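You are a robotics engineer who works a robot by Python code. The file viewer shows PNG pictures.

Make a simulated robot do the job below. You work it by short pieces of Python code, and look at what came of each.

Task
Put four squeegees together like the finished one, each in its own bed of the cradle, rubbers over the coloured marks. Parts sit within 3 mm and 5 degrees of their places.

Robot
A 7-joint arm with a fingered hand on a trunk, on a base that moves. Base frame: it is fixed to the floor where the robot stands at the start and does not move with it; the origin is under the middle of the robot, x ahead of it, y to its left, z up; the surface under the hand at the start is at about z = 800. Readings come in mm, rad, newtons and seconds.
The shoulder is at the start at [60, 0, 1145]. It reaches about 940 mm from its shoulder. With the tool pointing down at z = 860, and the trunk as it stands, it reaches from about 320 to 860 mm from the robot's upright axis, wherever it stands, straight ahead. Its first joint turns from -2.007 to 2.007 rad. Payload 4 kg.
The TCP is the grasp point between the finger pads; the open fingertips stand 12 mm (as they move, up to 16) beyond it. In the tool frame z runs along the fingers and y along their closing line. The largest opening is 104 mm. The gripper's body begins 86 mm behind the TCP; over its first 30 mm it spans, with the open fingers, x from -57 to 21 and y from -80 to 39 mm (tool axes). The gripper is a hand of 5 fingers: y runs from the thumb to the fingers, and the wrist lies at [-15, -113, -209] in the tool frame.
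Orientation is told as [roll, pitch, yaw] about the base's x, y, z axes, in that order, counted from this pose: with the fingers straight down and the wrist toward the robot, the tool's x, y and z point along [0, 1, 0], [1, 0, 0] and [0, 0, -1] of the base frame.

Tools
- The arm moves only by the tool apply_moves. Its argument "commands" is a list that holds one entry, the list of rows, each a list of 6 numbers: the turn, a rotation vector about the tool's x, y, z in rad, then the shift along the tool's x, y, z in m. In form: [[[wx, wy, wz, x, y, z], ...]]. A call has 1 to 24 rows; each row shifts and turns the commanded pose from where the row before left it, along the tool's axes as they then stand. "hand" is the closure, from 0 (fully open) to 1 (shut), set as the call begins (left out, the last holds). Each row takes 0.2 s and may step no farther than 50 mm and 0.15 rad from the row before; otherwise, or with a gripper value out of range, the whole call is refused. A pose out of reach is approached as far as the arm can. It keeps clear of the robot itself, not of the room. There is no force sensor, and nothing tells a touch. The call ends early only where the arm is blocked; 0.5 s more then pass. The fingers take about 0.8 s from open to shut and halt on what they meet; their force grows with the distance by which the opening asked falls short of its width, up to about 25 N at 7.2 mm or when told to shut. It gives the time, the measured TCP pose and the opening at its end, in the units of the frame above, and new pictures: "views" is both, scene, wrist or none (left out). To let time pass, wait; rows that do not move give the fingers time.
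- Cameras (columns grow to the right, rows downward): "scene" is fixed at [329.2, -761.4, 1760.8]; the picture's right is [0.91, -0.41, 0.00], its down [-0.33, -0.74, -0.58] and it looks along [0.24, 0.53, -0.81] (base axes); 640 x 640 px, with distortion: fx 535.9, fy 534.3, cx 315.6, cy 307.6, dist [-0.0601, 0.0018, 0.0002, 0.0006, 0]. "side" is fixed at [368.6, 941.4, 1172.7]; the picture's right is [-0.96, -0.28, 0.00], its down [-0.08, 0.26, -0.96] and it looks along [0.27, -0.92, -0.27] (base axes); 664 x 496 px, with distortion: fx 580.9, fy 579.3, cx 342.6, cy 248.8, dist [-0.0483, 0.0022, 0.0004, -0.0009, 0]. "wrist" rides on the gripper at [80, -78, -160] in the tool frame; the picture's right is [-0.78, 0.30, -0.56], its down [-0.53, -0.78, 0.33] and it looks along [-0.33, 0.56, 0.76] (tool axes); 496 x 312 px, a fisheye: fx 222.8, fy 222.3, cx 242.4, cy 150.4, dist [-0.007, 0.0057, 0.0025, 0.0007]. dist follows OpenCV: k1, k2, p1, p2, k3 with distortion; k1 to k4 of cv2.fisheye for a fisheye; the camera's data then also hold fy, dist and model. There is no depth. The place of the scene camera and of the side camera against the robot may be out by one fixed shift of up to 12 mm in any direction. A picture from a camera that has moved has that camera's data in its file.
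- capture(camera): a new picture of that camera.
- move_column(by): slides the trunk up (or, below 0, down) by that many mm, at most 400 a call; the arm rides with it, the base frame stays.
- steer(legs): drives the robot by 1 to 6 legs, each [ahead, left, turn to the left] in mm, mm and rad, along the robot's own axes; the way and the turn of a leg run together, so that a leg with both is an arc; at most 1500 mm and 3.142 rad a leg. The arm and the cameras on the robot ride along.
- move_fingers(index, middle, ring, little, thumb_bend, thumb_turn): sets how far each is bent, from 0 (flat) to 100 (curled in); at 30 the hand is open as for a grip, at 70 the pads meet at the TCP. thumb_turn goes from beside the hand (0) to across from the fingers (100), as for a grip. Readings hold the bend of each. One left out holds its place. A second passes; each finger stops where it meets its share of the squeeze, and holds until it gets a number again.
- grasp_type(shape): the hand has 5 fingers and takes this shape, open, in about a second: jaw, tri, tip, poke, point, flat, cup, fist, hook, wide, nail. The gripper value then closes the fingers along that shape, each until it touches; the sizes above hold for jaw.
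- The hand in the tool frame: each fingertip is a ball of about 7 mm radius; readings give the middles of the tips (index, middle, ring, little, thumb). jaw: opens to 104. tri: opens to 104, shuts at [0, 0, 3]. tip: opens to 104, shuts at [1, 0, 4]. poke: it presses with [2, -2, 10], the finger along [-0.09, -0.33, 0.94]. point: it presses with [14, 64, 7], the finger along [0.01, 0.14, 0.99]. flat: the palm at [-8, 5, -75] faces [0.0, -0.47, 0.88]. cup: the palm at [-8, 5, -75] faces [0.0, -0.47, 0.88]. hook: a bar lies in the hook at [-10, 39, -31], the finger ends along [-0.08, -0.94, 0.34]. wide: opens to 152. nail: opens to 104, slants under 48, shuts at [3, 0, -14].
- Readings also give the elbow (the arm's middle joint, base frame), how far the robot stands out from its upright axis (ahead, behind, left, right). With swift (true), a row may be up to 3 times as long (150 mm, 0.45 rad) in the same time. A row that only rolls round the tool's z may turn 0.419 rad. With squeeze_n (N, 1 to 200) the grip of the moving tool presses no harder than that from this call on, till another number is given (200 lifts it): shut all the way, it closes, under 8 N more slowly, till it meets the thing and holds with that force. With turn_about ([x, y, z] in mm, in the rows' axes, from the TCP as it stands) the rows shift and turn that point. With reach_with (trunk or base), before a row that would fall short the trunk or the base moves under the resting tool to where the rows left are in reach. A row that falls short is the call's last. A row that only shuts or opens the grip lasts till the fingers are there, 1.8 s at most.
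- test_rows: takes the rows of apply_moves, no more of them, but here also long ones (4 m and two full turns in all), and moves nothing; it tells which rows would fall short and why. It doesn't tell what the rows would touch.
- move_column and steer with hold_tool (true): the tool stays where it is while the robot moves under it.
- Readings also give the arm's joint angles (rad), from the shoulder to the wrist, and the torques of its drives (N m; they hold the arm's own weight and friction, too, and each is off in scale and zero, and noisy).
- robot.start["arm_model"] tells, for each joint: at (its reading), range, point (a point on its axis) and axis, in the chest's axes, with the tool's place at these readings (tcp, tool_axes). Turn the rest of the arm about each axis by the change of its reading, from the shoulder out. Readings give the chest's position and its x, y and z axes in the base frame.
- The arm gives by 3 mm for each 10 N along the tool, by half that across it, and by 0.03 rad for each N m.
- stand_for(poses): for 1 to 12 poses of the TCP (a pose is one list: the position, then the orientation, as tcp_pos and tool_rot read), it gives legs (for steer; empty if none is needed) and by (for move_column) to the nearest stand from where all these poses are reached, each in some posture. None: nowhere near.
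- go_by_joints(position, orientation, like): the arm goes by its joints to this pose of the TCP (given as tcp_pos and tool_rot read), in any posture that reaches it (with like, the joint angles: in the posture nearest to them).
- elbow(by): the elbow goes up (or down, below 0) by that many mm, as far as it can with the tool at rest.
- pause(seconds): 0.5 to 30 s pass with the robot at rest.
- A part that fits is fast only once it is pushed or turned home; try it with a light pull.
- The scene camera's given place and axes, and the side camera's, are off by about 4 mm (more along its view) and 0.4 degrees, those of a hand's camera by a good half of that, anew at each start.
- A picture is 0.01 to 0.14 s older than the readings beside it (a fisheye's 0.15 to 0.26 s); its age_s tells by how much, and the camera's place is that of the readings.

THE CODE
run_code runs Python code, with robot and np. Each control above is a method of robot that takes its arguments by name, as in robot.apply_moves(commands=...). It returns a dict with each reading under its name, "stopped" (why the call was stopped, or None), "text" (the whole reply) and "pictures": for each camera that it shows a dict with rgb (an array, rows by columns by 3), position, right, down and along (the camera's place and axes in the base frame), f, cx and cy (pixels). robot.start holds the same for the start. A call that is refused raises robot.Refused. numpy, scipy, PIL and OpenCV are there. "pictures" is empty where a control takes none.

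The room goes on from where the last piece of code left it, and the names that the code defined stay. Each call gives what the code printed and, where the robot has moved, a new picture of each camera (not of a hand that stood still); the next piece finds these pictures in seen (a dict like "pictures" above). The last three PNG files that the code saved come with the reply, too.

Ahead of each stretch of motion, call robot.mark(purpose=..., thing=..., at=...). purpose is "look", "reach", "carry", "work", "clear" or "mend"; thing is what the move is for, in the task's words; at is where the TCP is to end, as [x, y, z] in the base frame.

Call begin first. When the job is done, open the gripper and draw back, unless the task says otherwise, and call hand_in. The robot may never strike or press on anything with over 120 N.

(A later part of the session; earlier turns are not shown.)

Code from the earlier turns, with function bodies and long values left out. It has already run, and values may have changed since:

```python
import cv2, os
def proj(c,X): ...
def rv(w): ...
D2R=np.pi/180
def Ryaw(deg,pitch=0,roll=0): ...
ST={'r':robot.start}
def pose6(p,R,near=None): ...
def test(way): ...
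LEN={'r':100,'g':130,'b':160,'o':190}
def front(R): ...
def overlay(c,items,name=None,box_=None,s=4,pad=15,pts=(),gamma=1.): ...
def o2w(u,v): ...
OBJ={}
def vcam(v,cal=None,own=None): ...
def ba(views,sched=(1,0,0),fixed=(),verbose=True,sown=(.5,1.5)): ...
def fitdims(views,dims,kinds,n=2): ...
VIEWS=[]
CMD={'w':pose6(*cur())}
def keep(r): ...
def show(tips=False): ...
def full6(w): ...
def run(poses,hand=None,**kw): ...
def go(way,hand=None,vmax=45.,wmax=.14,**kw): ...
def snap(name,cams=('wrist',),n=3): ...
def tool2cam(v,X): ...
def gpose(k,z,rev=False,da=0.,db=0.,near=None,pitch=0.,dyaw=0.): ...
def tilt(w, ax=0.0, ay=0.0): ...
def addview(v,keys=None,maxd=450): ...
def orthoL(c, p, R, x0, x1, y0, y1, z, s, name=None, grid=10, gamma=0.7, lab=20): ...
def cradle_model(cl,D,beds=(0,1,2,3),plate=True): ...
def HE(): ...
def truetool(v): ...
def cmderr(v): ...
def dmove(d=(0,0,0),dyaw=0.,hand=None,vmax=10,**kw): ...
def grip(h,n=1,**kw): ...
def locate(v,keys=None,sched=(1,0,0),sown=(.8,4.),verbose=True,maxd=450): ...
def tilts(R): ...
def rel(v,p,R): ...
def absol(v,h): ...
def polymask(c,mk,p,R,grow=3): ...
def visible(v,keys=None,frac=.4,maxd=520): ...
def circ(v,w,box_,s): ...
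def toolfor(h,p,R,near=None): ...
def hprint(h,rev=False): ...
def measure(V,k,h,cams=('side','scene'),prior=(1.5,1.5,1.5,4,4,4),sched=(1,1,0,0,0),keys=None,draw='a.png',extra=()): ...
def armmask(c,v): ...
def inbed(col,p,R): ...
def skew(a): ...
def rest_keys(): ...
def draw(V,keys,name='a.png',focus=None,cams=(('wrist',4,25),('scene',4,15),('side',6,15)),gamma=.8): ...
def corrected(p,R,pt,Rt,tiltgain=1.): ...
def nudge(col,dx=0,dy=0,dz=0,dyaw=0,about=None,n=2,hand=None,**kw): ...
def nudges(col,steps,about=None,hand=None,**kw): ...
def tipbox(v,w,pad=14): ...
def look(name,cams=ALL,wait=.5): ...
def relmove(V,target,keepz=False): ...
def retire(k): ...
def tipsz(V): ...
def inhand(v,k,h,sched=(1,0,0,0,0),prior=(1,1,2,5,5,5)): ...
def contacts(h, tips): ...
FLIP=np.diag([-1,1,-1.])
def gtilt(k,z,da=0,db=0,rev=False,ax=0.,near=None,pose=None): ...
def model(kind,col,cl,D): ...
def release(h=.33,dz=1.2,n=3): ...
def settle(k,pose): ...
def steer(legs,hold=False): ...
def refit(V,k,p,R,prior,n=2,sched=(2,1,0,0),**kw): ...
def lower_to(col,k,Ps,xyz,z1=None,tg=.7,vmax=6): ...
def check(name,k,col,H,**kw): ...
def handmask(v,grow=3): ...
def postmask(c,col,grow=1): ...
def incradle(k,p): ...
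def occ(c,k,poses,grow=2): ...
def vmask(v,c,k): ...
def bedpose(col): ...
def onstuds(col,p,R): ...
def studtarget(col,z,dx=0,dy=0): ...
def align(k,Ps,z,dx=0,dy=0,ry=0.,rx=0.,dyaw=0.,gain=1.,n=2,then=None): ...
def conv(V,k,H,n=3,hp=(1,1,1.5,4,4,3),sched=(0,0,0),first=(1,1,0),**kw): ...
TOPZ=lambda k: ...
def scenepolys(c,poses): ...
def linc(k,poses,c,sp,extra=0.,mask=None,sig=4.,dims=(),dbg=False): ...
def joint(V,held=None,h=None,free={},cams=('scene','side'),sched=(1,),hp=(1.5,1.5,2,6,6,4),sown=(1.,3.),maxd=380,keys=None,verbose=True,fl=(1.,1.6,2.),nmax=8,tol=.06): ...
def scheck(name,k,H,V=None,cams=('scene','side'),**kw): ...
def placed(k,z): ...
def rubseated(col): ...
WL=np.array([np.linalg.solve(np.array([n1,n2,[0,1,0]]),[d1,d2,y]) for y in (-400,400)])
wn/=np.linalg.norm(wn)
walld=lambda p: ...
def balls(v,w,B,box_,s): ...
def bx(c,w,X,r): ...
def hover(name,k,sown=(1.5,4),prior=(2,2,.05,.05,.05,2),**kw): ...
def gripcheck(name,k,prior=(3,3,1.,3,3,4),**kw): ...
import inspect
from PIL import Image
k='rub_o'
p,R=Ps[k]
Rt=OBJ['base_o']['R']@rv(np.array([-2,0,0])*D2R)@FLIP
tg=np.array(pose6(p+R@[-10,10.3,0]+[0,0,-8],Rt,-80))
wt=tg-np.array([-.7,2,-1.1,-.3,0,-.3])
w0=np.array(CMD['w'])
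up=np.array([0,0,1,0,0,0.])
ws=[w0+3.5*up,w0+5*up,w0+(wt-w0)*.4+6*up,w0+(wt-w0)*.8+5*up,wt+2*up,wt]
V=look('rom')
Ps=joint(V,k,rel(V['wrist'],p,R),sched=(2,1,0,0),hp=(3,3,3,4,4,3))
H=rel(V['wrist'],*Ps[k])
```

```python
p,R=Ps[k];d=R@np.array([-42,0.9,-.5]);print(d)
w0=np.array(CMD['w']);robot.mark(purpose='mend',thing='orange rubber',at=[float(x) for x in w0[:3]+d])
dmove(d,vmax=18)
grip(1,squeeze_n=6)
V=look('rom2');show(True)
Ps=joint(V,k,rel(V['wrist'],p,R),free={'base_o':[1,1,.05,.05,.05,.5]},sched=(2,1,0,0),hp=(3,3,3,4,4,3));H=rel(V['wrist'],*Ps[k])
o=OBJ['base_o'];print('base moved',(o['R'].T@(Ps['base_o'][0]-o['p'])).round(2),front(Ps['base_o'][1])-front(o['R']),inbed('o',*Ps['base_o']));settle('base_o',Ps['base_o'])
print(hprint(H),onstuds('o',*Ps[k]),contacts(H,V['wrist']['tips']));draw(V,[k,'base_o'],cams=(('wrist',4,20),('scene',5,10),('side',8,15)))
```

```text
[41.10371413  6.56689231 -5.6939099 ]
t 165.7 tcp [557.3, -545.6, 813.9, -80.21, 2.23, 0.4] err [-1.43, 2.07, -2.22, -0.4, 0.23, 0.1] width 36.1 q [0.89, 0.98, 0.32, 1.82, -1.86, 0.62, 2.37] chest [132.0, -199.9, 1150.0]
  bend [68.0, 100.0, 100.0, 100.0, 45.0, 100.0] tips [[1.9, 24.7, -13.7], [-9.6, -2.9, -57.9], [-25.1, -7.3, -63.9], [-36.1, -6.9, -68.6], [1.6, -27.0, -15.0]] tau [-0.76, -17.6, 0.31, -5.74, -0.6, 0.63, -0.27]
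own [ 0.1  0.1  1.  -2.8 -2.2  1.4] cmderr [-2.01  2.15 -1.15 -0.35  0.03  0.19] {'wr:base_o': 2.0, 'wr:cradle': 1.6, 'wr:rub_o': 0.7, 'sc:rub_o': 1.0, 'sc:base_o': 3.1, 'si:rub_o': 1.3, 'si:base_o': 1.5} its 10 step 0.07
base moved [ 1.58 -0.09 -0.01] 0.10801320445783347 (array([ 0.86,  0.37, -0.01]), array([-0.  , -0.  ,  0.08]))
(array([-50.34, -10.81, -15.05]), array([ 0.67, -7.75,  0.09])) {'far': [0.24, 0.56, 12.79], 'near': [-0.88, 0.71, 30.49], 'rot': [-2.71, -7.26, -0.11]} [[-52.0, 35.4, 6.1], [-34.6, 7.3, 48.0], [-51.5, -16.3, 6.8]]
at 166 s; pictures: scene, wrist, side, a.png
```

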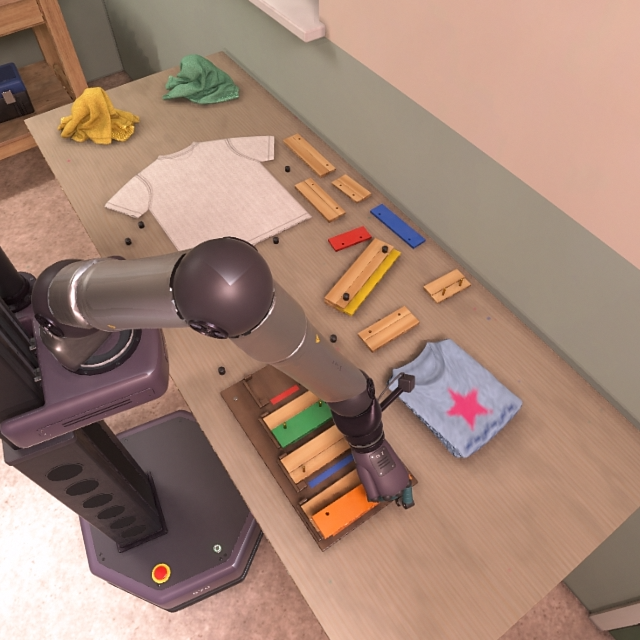

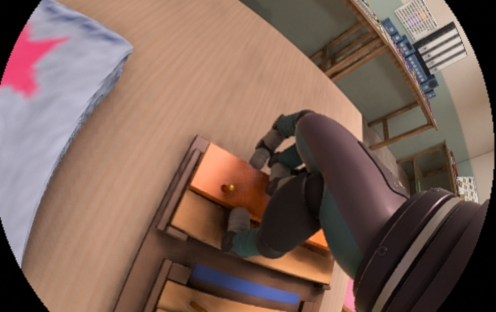

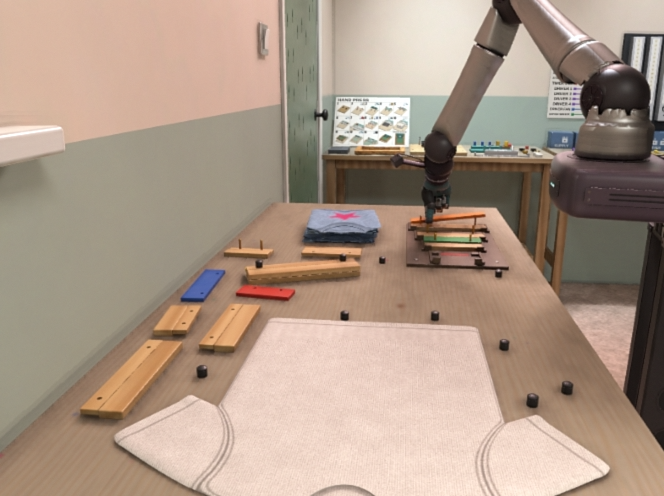

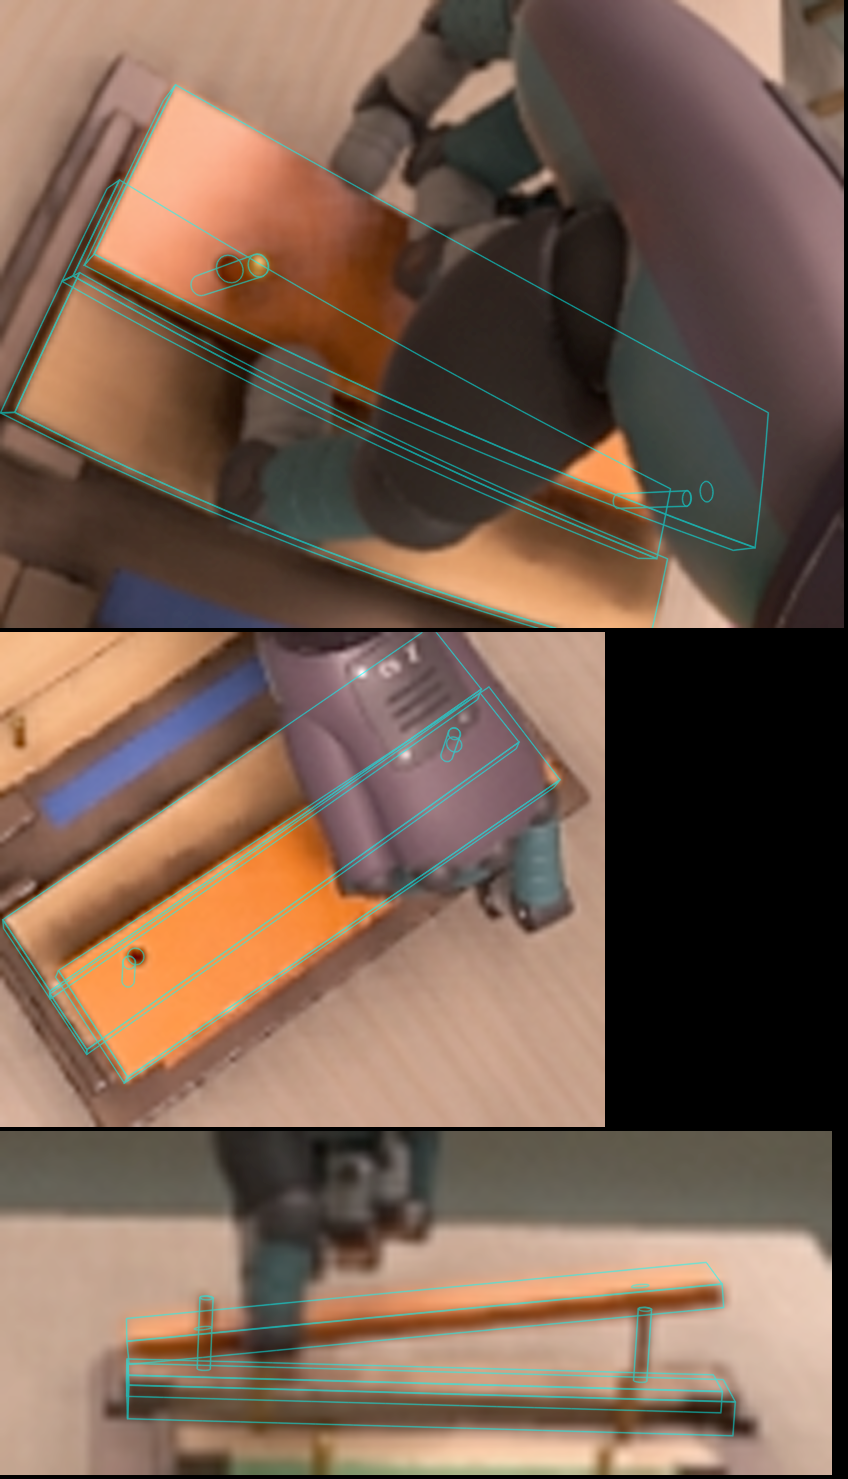

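```python
o=OBJ['base_o'];far=o['p']+o['R']@[-70,0,15]
nudges('o',[(.1,-.1,3,0),(.3,-.2,6,-.1),(.4,-.3,8,-.25),(.4,-.3,8,-.45)],about=far)
V,Ps,H=scheck('rom3',k,H,sched=(3,2,1,0),hp=(1.5,1.5,2,4,10,3))
```

```text
t 167.5 tcp [556.9, -546.3, 822.6, -80.79, 2.23, 0.46] err [-1.25, 1.03, -1.52, -0.53, 0.23, 0.16] width 35.9 q [0.89, 0.96, 0.32, 1.83, -1.83, 0.62, 2.35] chest [132.0, -200.0, 1150.0]
own [-0.6  0.7  1.  -5.  -3.   2.8] cmderr [-1.7   1.71 -0.68 -0.36 -0.15  0.32] {'wr:base_o': 1.7, 'wr:cradle': 2.0, 'wr:rub_o': 0.9, 'sc:rub_o': 7.4, 'si:rub_o': 2.1} its 11 step 0.37
(array([-49.93, -10.68, -11.09]), array([ 1.18, -0.67, -0.69])) {'far': [-0.55, 0.13, 25.96], 'near': [-0.55, 0.32, 26.02], 'rot': [-3.03, -0.03, 0.08]}
at 167 s; pictures: scene, wrist, side, a.png
```

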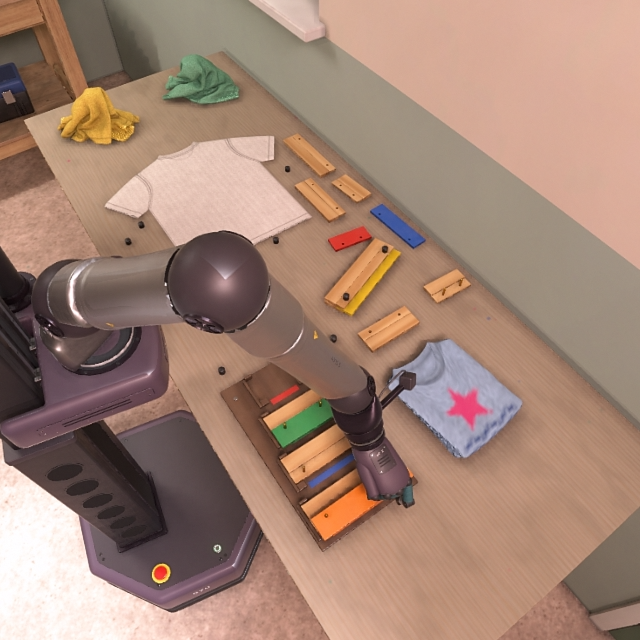

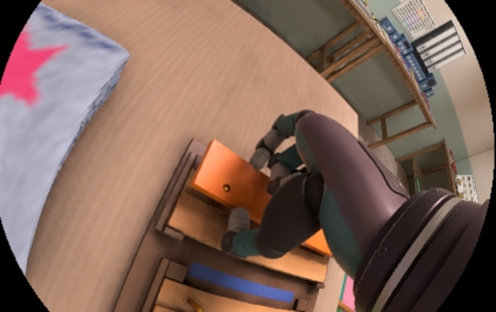

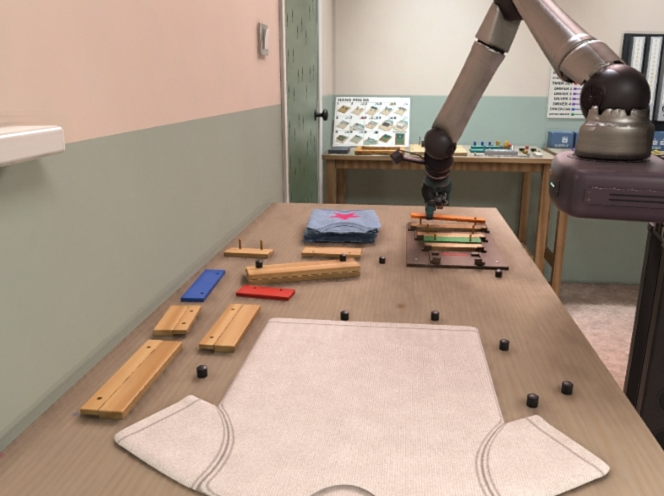

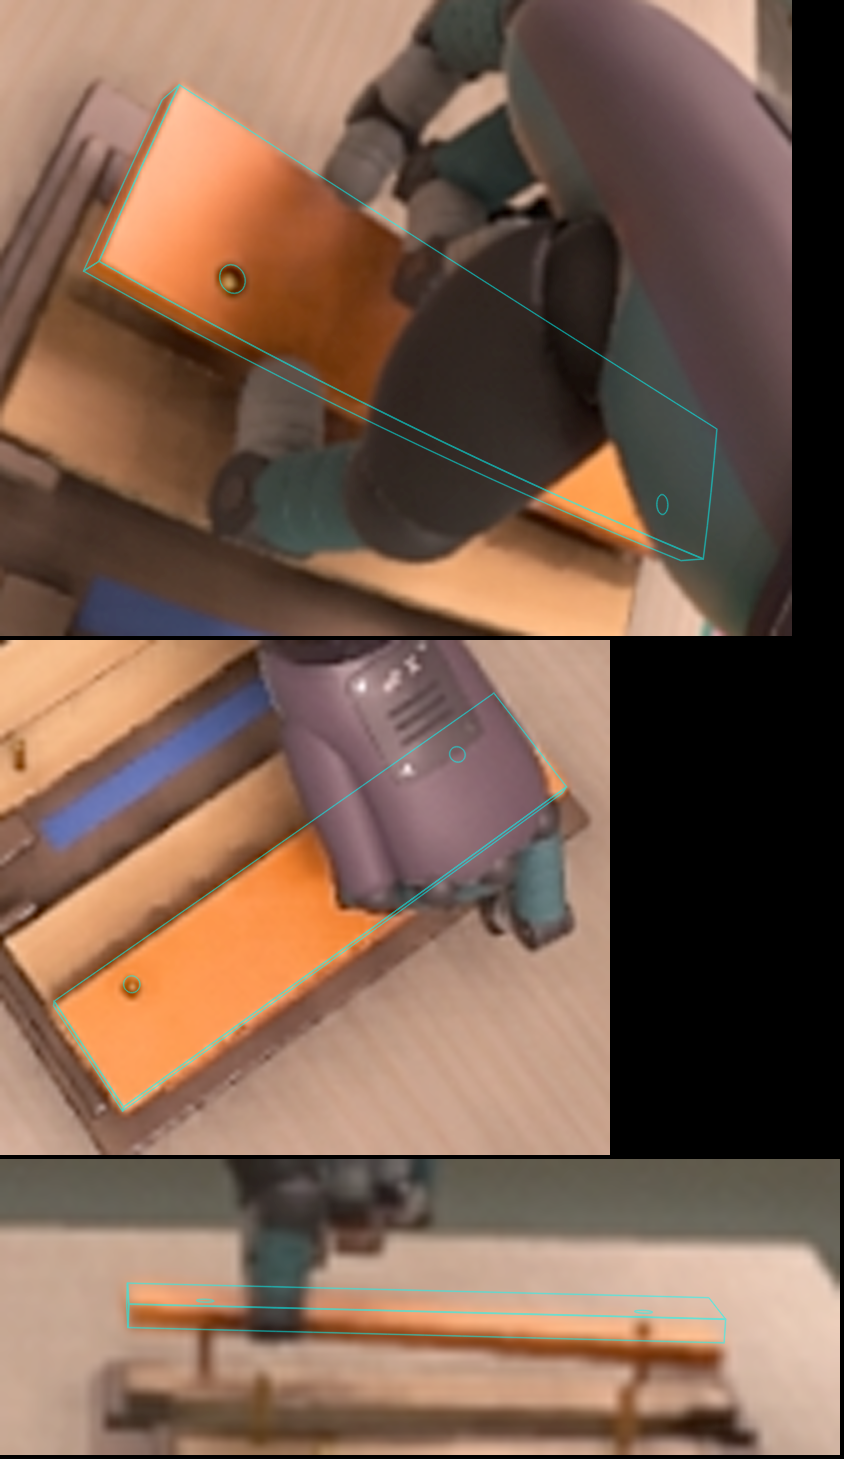

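```python
robot.mark(purpose='carry',thing='orange rubber',at=[557,-546,812])
nudges('o',[(.1,0,-3,.1),(.2,0,-7,.2),(.2,0,-10.5,.2)])
robot.mark(purpose='clear',thing='orange rubber',at=[557,-546,845])
grip(1-49/104,n=2)
w=np.array(CMD['w']);run([(w[:3]+[0,0,dz],Ryaw(*w[3:])) for dz in (6,18,30)])
V=look('rod');show(True)
placed(k,7.06)
Ps=joint(V,free={k:[1,1,3,3,3,1],'base_o':[1,1,.05,.05,.05,.5]},sched=(2,1,0));settle('base_o',Ps['base_o']);print(onstuds('o',*Ps[k]),inbed('o',*Ps['base_o']));draw(V,[k],cams=(('wrist',4,20),('scene',5,10),('side',8,15)))
```

```text
t 172.2 tcp [556.8, -546.1, 841.0, -80.27, 2.18, 0.4] err [-1.17, 1.08, -2.62, -0.21, 0.18, 0.1] width 49.7 q [0.91, 0.91, 0.34, 1.85, -1.78, 0.62, 2.29] chest [132.0, -200.0, 1149.7]
  bend [59.0, 93.0, 95.0, 96.0, 38.0, 100.0] tips [[1.4, 32.8, -12.8], [-8.7, -3.9, -46.8], [-25.2, -7.2, -56.1], [-35.8, -8.1, -62.2], [1.5, -31.5, -13.0]] tau [-1.17, -16.55, 0.56, -5.46, -0.48, 0.41, -0.31]
own [ 0.1  0.7  0.6 -4.8 -2.4  3.4] cmderr [-1.35  1.57 -0.69 -0.09 -0.16  0.18] {'wr:rub_o': 1.5, 'wr:base_b': 2.1, 'wr:base_o': 2.9, 'wr:cradle': 1.9, 'sc:rub_o': 2.3, 'sc:base_o': 2.1, 'si:rub_o': 2.1, 'si:base_o': 1.9} its 6 step 0.06
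{'far': [-0.17, 0.14, 8.63], 'near': [-0.17, -0.06, 9.12], 'rot': [-0.09, -0.2, -0.08]} (array([ 0.46,  0.23, -0.02]), array([0. , 0. , 0.2]))
at 172 s; pictures: scene, wrist, side, a.png
```

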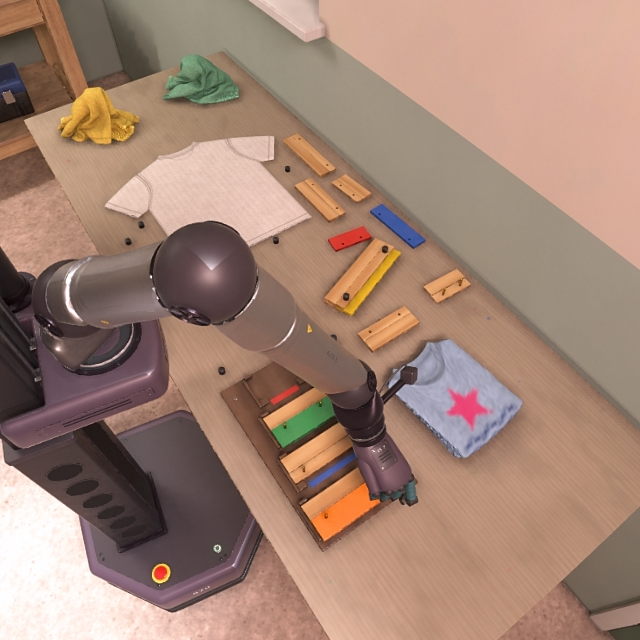

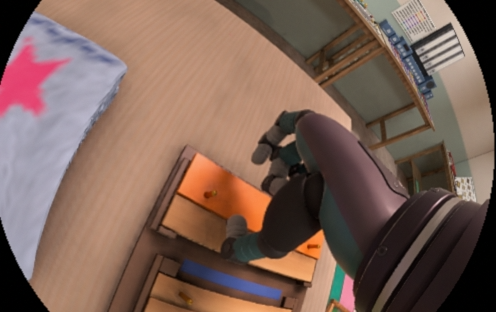

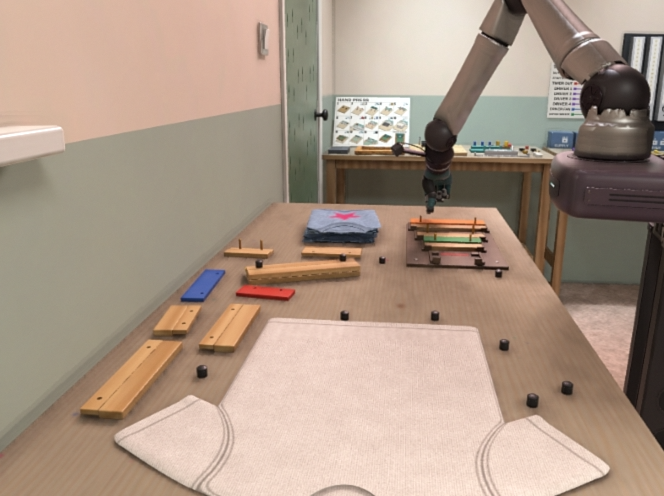

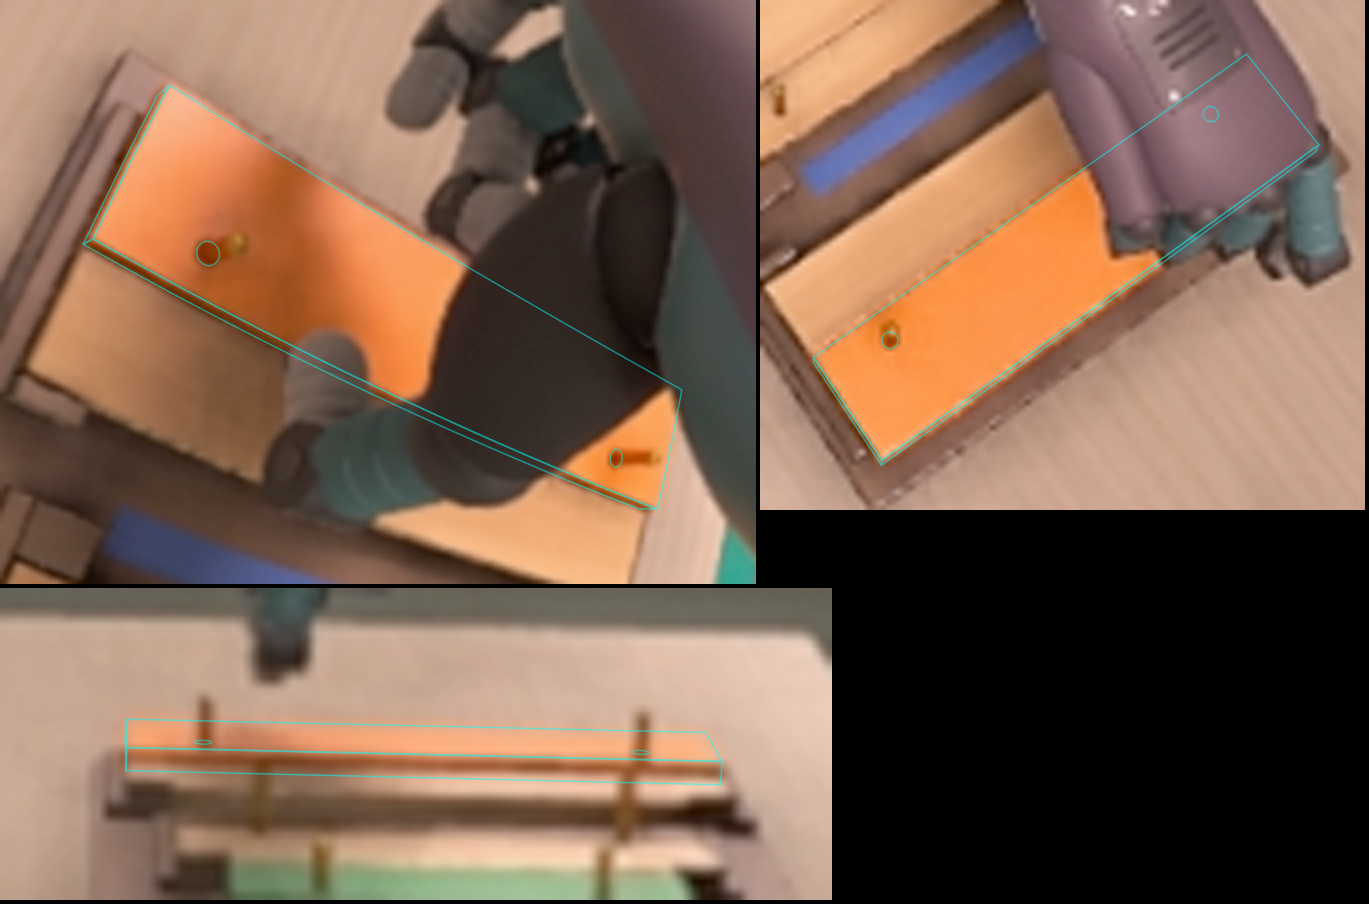

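```python
OBJ[k]['mk']=rubseated('o');placed(k,7.06)
Ps=joint(V,free={k:[1,1,3,3,3,1]},sched=(1,0));print(onstuds('o',*Ps[k]));settle(k,Ps[k])
k='base_r'
v=[u for u in VIEWS if u['name']=='rolwr'][0]
Vr={'wrist':v}
Ps=joint(Vr,free={k:[3,3,.05,.05,.05,3]},cams=(),keys=[k],sown=(1,3),sched=(1,0));print(Ps[k][0]-OBJ[k]['p'],front(Ps[k][1]))
for da,ay in ((0,0),(10,0),(14,0),(18,0),(14,3),(10,5)):
    w=gpose(k,9.8,da=da,db=20,near=-80);R=Ryaw(*w[3:])@rv([0,ay*D2R,0]);t=np.array(w[:3])
    print(da,ay,np.round(w,1),'cam centre',round(walld(t+R@[80,-78,-160]),1),'idx',round(walld(t+R@[24,30,-80]),1),'idx tip z',(R@[8,0,0])[2].round(1))
print(WL,wn)
im=V['side']['raw']['rgb'];Image.fromarray(np.clip(im,0,255).astype('uint8')[120:230,370:490]).resize((960,880),Image.LANCZOS).save('b.png')
c=vcam(V['side']);t,R=truetool(V['wrist'])
Image.fromarray(balls(V['side'],V['wrist'],[((80,-78,-160),1),((80,-78,-160),20),((80,-78,-160),30)],np.array([375,125,455,185]),12)).save('b.png')
Image.fromarray(balls(V['scene'],V['wrist'],[((80,-78,-160),1),((80,-78,-160),20),((80,-78,-160),30)],np.array([375,345,445,405]),12)).save('c.png')
```

```text
own [-0.   0.8  0.7 -6.4 -4.4  3.7] cmderr [-1.43  1.7  -0.58 -0.06 -0.27  0.28] {'wr:rub_o': 2.3, 'wr:base_b': 1.9, 'wr:base_o': 2.3, 'wr:cradle': 2.2, 'sc:rub_o': 2.8, 'si:rub_o': 2.2} its 6 step 0.04
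{'far': [-0.45, 0.19, 9.07], 'near': [-0.46, -0.15, 8.95], 'rot': [0.51, 0.05, -0.14]}
own [ 0.1  0.   0.8  4.4  4.8 -0.1] cmderr [-1.66 -0.86 -1.08 -0.68  0.2   0.47] {'wr:base_r': 2.1} its 9 step 0.39
[-0.83231685 -0.00794086 -0.00196255] -82.55471802871467
0 0 [ 908.9 -221.9  811.3  -82.2    0.     0. ] cam centre 7.6 idx 69.5 idx tip z 0.0
10 0 [ 899.  -223.2  811.3  -82.2    0.     0. ] cam centre 17.6 idx 79.5 idx tip z 0.0
14 0 [ 895.1 -223.8  811.3  -82.2    0.     0. ] cam centre 21.6 idx 83.5 idx tip z 0.0
18 0 [ 891.1 -224.3  811.3  -82.2    0.     0. ] cam centre 25.6 idx 87.5 idx tip z 0.0
14 3 [ 895.1 -223.8  811.3  -82.2    0.     0. ] cam centre 30.1 idx 87.7 idx tip z 0.4
10 5 [ 899.  -223.2  811.3  -82.2    0.     0. ] cam centre 31.9 idx 86.6 idx tip z 0.7
[[1036.93244821 -400.         1096.98247466]
 [ 882.1651728   400.         1103.03599696]] [0.9817962 0.1899374 0.       ]
at 172 s; pictures: b.png, c.png
```

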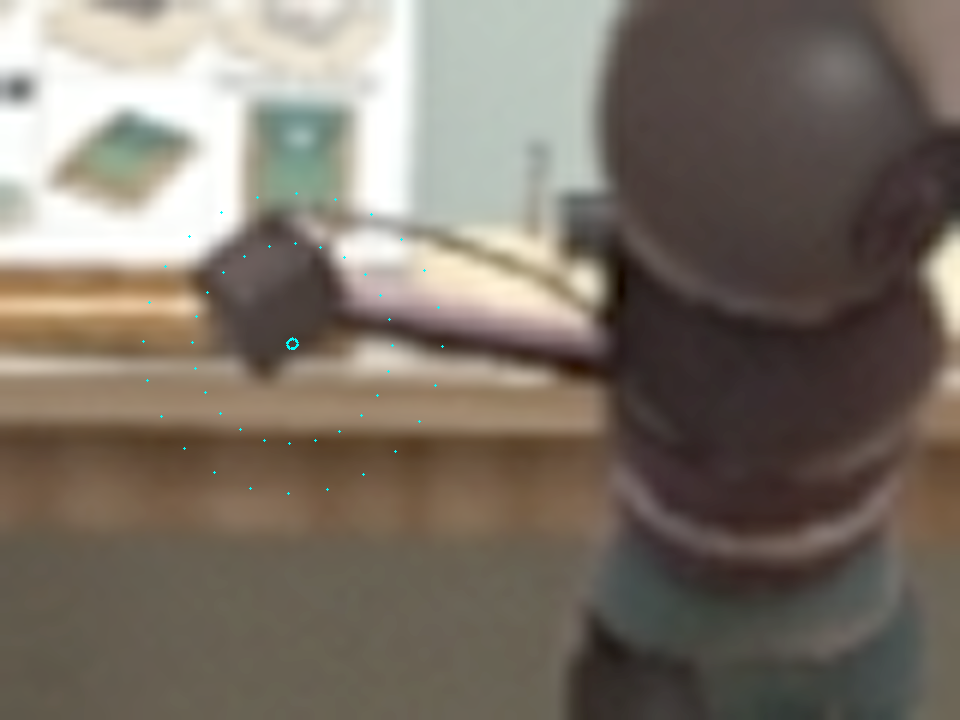

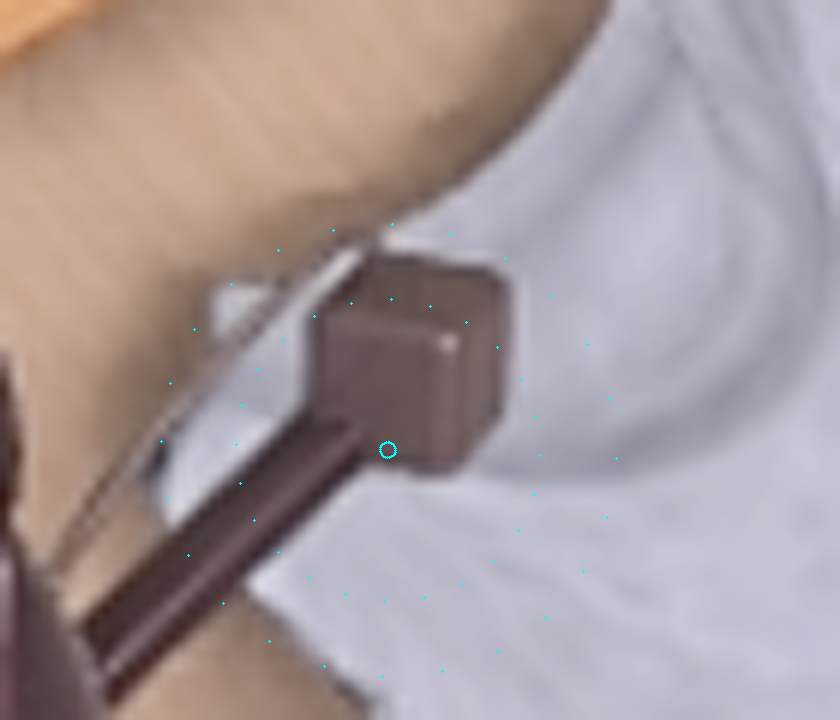

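```python
for kk in ('rub_o','rub_g'):
    print(kk,OBJ[kk]['p'],OBJ[kk]['dz'])
c=vcam(V['side']);ims=[]
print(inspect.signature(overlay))
im0=overlay(c,[],box_=np.array([405,205,500,260]),s=14,gamma=.8)
im=im0.copy()
def dots(im,c,P,box_,s,col=(0,255,255)):
    u=proj(c,np.array(P))
    for q in ((u-box_[:2]+.5)*s-.5).round().astype(int): cv2.circle(im,(int(q[0]),int(q[1])),2,col,-1)
for col in 'og':
    o=OBJ['base_'+col];L=LEN[col]/2
    for (y,z,cc) in ((-10,7.06+7.68,(0,255,255)),(30.6,7.06+7.68,(0,255,255)),(-11.5,11,(255,0,255)),(-40.7,11,(255,0,255))):
        dots(im,c,[o['p']+o['R']@[x,y,z] for x in np.linspace(-L,L,13)],np.array([405,205]),14,cc)
Image.fromarray(im).save('b.png')
c=vcam(V['wrist']);bx_=np.array([160,140,250,250]);im=overlay(c,[],box_=bx_,s=10,gamma=.8)
o=OBJ['base_o'];L=95
for (y,z,cc) in ((-10,7.06+7.68,(0,255,255)),(30.6,7.06+7.68,(0,255,255)),(-11.5,11,(255,0,255)),(-40.7,11,(255,0,255))):
    dots(im,c,[o['p']+o['R']@[x,y,z] for x in np.linspace(-L+.3,L,33)],bx_,10,cc)
dots(im,c,[o['p']+o['R']@[-70,0,z] for z in (14.7,31.3)],bx_,10)
Image.fromarray(im).save('c.png')
```

```text
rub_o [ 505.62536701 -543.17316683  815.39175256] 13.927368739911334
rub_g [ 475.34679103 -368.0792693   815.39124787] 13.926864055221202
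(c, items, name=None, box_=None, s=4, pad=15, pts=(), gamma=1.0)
at 172 s; pictures: b.png, c.png
```

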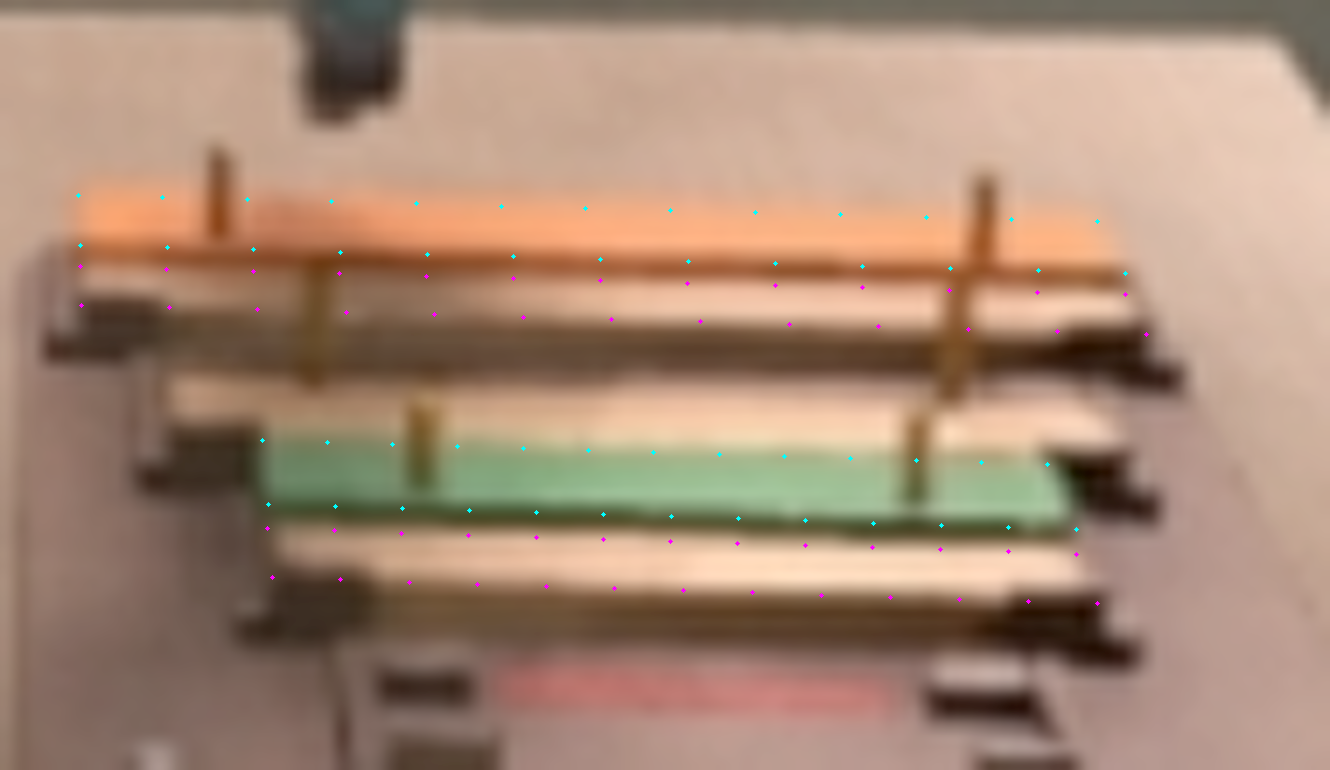

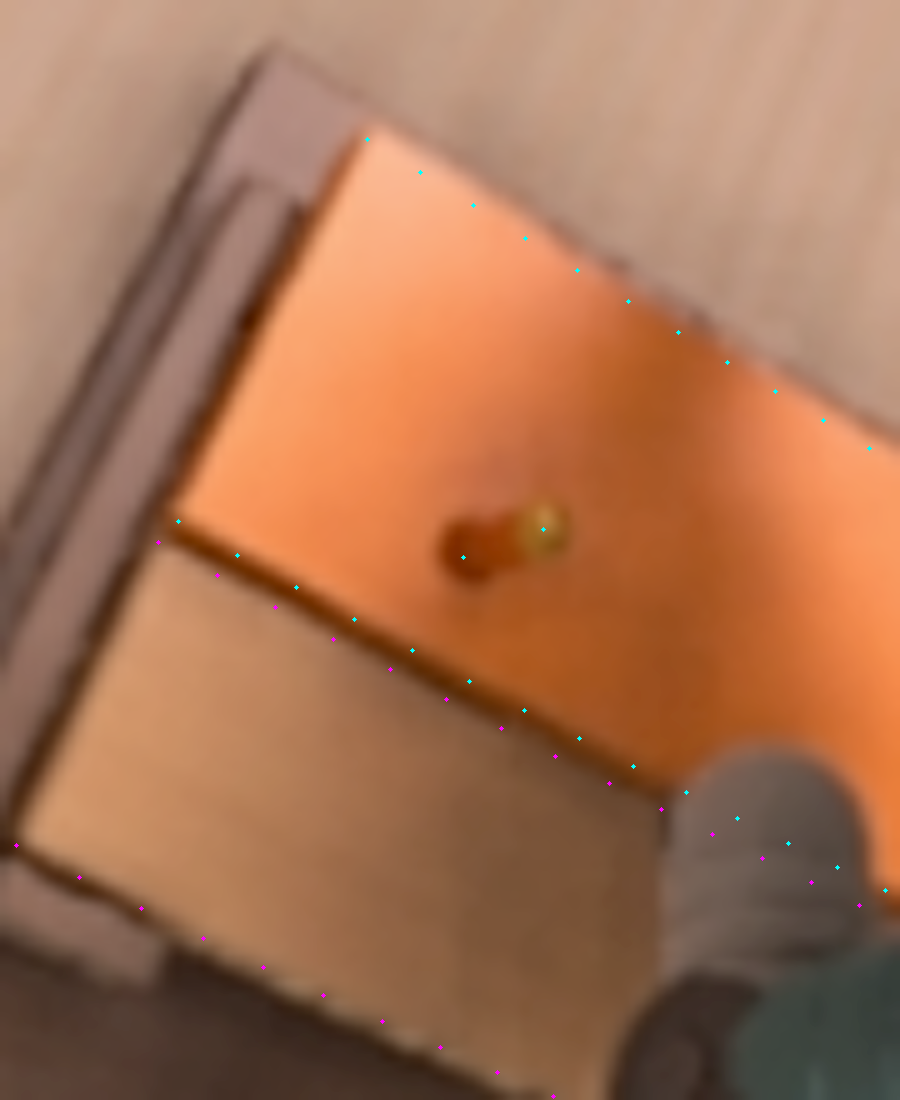

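```python
k='base_r';OBJ[k]['p']=OBJ[k]['p']+[-.8,0,0]
def gp2(k,z,da=0,db=0,ax=0,ay=0,rev=False,near=None,dyaw=0):
    w=gpose(k,z,da=da,db=db,rev=rev,near=near,dyaw=dyaw);return np.array(tilt(w,ax,ay))
wg=gp2(k,9.8,da=14,db=20,ax=-.3,ay=3.5,near=-80);print(wg.round(1))
wh=wg+[-6,0,42,0,0,0]
w0=np.array(CMD['w'])
way=[[590,-520,893,-80,1,0],[840,-270,893,wg[3],wg[4],wg[5]],list(wh)]
print(test(way+[list(wg)]))
robot.mark(purpose='reach',thing='red squeegee base',at=[float(x) for x in wg[:3]])
go(way)
keep(robot.move_fingers(index=65,middle=65,thumb_bend=33))
V=hover('a5',k,sched=(2,1))
```

```text
[ 8.943e+02 -2.238e+02  8.113e+02 -8.220e+01 -3.000e-01  3.500e+00]
every row is in reach
fingertips at the last pose, as now bent (base frame): [[900.0, -256.0, 824.0], [883.0, -222.0, 857.0], [867.0, -221.0, 865.0], [855.0, -221.0, 870.0], [892.0, -193.0, 824.0]]
t 178.0 tcp [889.5, -224.0, 851.9, -82.56, -0.29, 3.5] err [1.23, -0.21, -1.36, -0.34, 0.01, -0.0] width 42.2 q [0.04, 1.44, 0.55, 0.63, -1.28, 1.31, 1.99] chest [132.7, -198.7, 1148.7]
  bend [65.0, 86.0, 95.0, 96.0, 36.0, 100.0] tips [[5.3, 22.7, -8.4], [-10.1, 1.0, -37.2], [-25.2, -7.2, -56.1], [-35.8, -8.1, -62.2], [-4.5, -32.3, -1.2]] tau [-0.97, -23.56, 0.39, -8.13, -0.91, 0.13, -0.33]
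own [ 0.3 -0.1  1.5 -3.8 -5.2 -1. ] cmderr [ 1.32 -0.56  0.23 -0.3  -0.19  0.2 ] {'wr:top_g': 3.2, 'wr:base_r': 2.3, 'sc:base_r': 4.0, 'si:base_r': 2.7} its 9 step 0.04
moved [ 1.1  -0.44 -0.02] -0.57 tips over table [61.  88.5 52.7] tips in part [[14.9, 27.2, 61.0], [32.2, 5.4, 88.5], [24.4, -27.7, 52.7]]
at 178 s; pictures: scene, wrist, side, a.png
```

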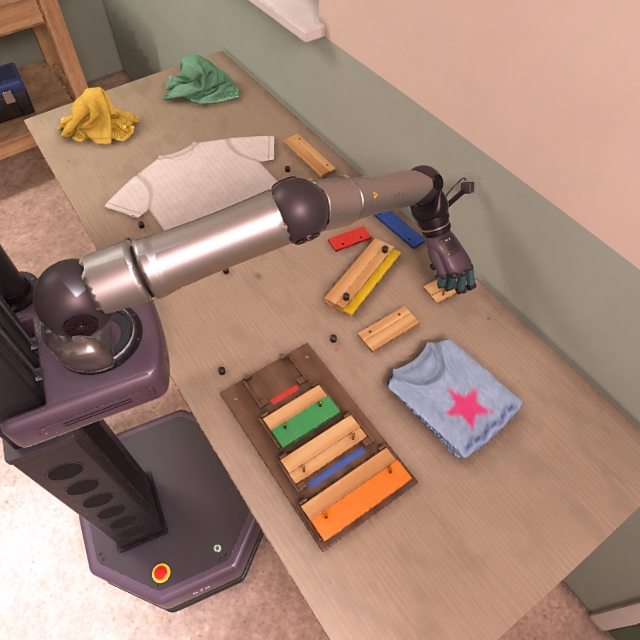

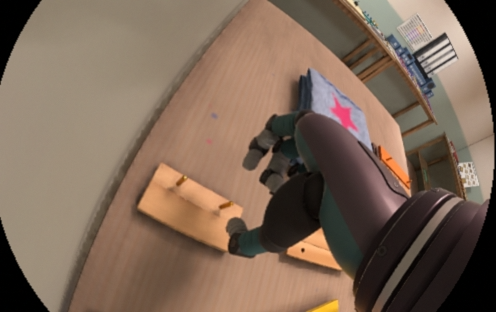

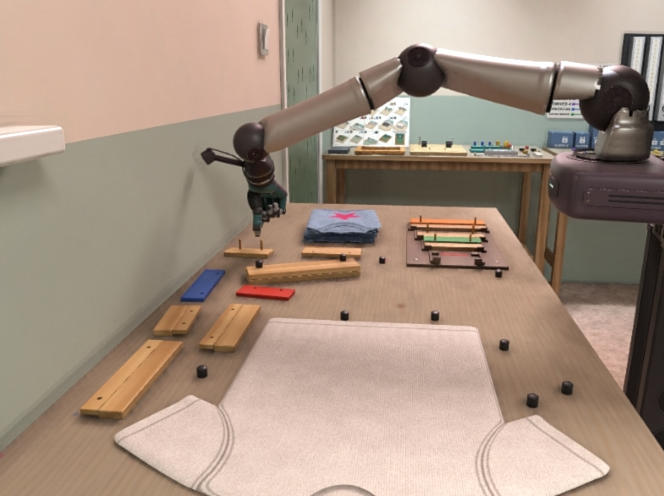

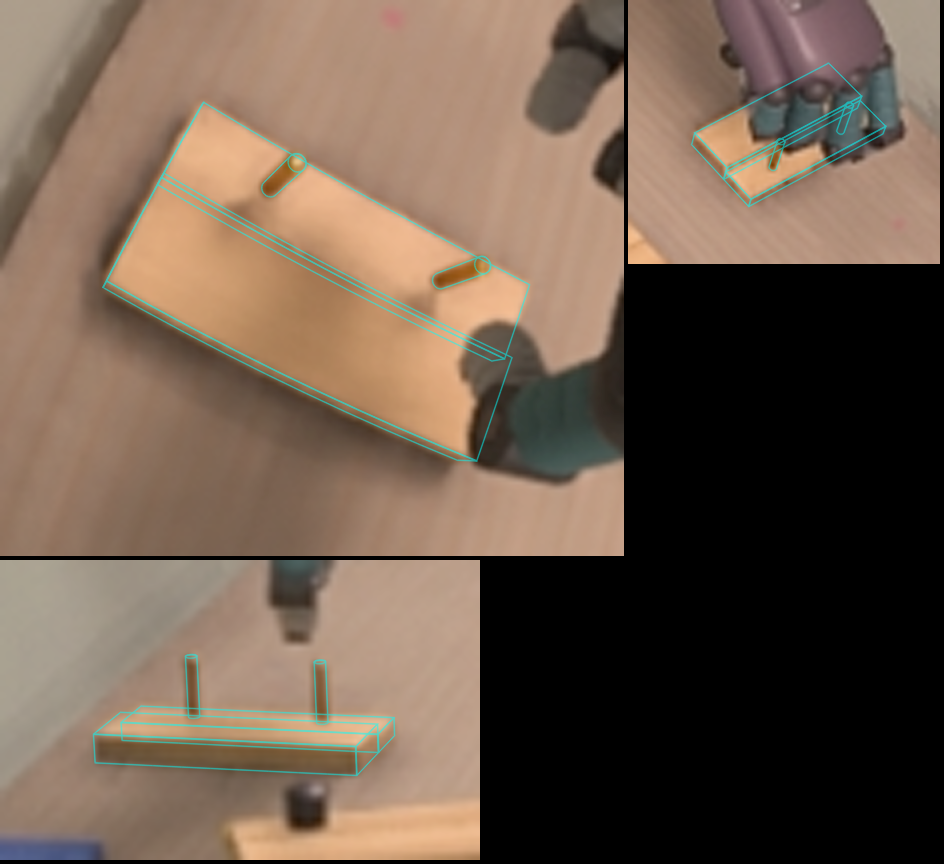

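```python
keep(robot.grasp_type(shape='tri'))
wg=gp2(k,9.8,da=14,db=20,ax=-.3,ay=3.5,near=-80);e=cmderr(V['wrist']);print(wg.round(1),e.round(2))
go([wg-e+[0,0,22,0,0,0]],squeeze_n=12)
keep(robot.move_fingers(index=65,middle=65,thumb_bend=33));show(True)
V=hover('a6',k,sched=(1,))
```

```text
[ 8.953e+02 -2.241e+02  8.113e+02 -8.280e+01 -3.000e-01  3.500e+00] [ 1.32 -0.56  0.23 -0.3  -0.19  0.2 ]
t 181.3 tcp [894.8, -223.5, 831.8, -83.02, -0.34, 3.55] err [0.81, 0.04, -1.23, -0.53, -0.24, 0.25] width 72.1 q [0.01, 1.5, 0.54, 0.53, -1.27, 1.31, 1.97] chest [132.7, -198.7, 1148.7]
  bend [49.0, 48.0, 95.0, 96.0, 33.0, 97.0] tips [[7.0, 31.3, 6.6], [-11.9, 33.7, 5.9], [-25.2, -7.2, -56.1], [-35.8, -8.1, -62.2], [1.2, -56.1, 3.1]] tau [-0.94, -23.56, 0.21, -8.13, -0.91, 0.11, -0.33]
t 181.8 tcp [894.8, -223.5, 831.7, -83.02, -0.34, 3.55] err [0.81, 0.04, -1.33, -0.53, -0.24, 0.25] width 59.1 q [0.01, 1.5, 0.54, 0.53, -1.27, 1.31, 1.97] chest [132.7, -198.7, 1148.7]
  bend [61.0, 54.0, 95.0, 96.0, 33.0, 97.0] tips [[7.1, 17.5, 4.6], [-11.1, 26.0, 6.0], [-25.2, -7.2, -56.1], [-35.8, -8.1, -62.2], [1.2, -56.1, 3.1]] tau [-0.89, -23.72, 0.18, -8.01, -0.9, 0.11, -0.31]
own [  0.3  -0.3   2.4  -3.  -12.6   1.5] cmderr [ 1.15 -0.28  1.43 -0.35 -0.51  0.81] {'wr:top_g': 4.0, 'wr:base_r': 3.0, 'sc:base_r': 4.6, 'si:base_r': 2.1} its 9 step 0.06
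moved [-0.18  0.27 -0.01] 0.03 tips over table [29.1 26.5 29.4] tips in part [[6.6, 22.6, 29.1], [24.7, 31.1, 26.5], [12.5, -51.0, 29.4]]
at 182 s; pictures: scene, wrist, side, a.png
```

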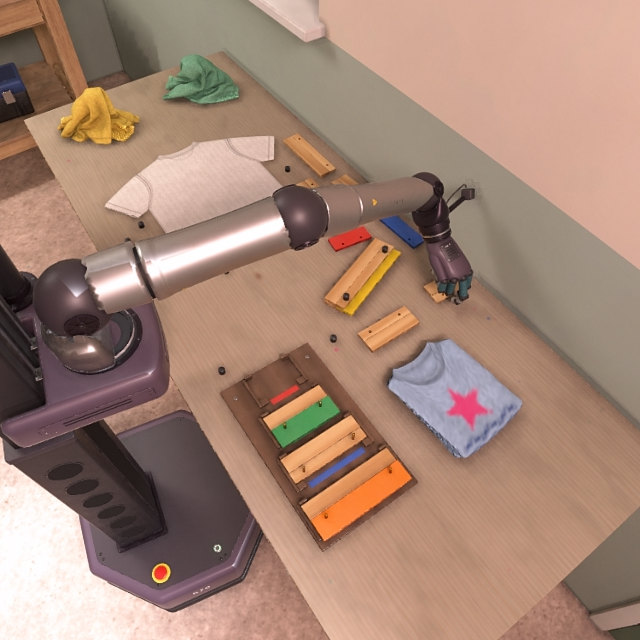

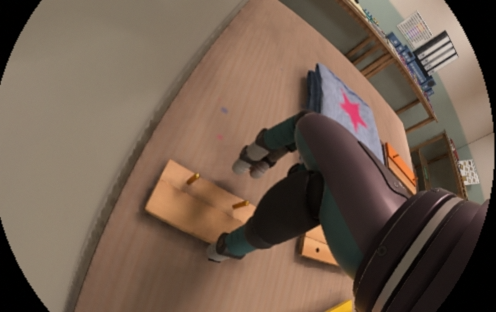

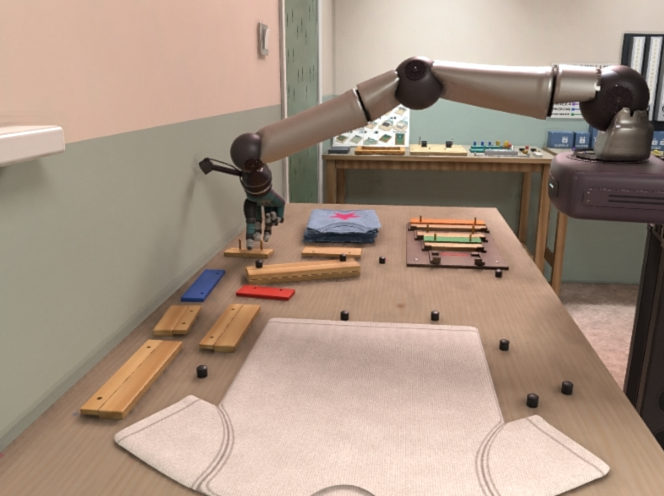

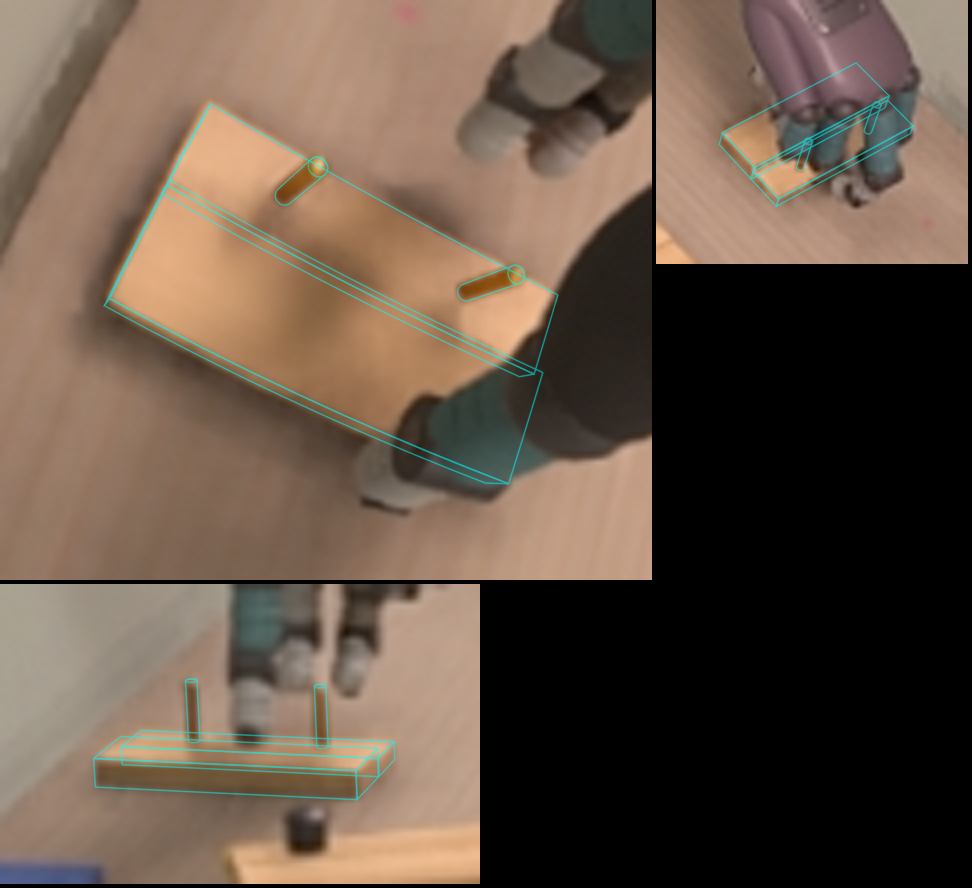

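```python
wg=gp2(k,10.0,da=14,db=20,ax=-.3,ay=3.5,near=-80);e=cmderr(V['wrist']);e[2]=.7;e[3:]=[-.35,-.3,.35]
go([wg-e],vmax=12)
V=hover('a7',k,sched=(1,))
```

```text
t 183.8 tcp [897.0, -224.0, 811.7, -83.02, 0.06, 3.15] err [3.02, -0.45, 0.94, -0.61, 0.06, 0.0] width 54.7 q [-0.0, 1.56, 0.54, 0.47, -1.26, 1.3, 1.95] chest [132.3, -198.5, 1148.7]
  bend [65.0, 65.0, 95.0, 96.0, 33.0, 97.0] tips [[7.3, 13.7, 4.4], [-11.1, 13.1, 2.9], [-25.2, -7.2, -56.1], [-35.8, -8.1, -62.2], [1.2, -56.1, 3.1]] tau [-0.27, -20.1, -0.2, -6.87, -0.54, 0.17, -0.36]
own [ -0.3  -1.    1.8  -2.4 -15.8   3.3] cmderr [ 1.14 -1.36  2.14 -0.45 -0.28  0.9 ] {'wr:base_r': 4.5, 'sc:base_r': 2.9, 'si:base_r': 2.3} its 9 step 0.23
moved [-0.05 -0.3  -0.01] 0.42 tips over table [7.6 7.8 8.2] tips in part [[6.6, 19.6, 7.6], [25.1, 18.8, 7.8], [12.2, -50.3, 8.2]]
at 184 s; pictures: scene, wrist, side, a.png
```

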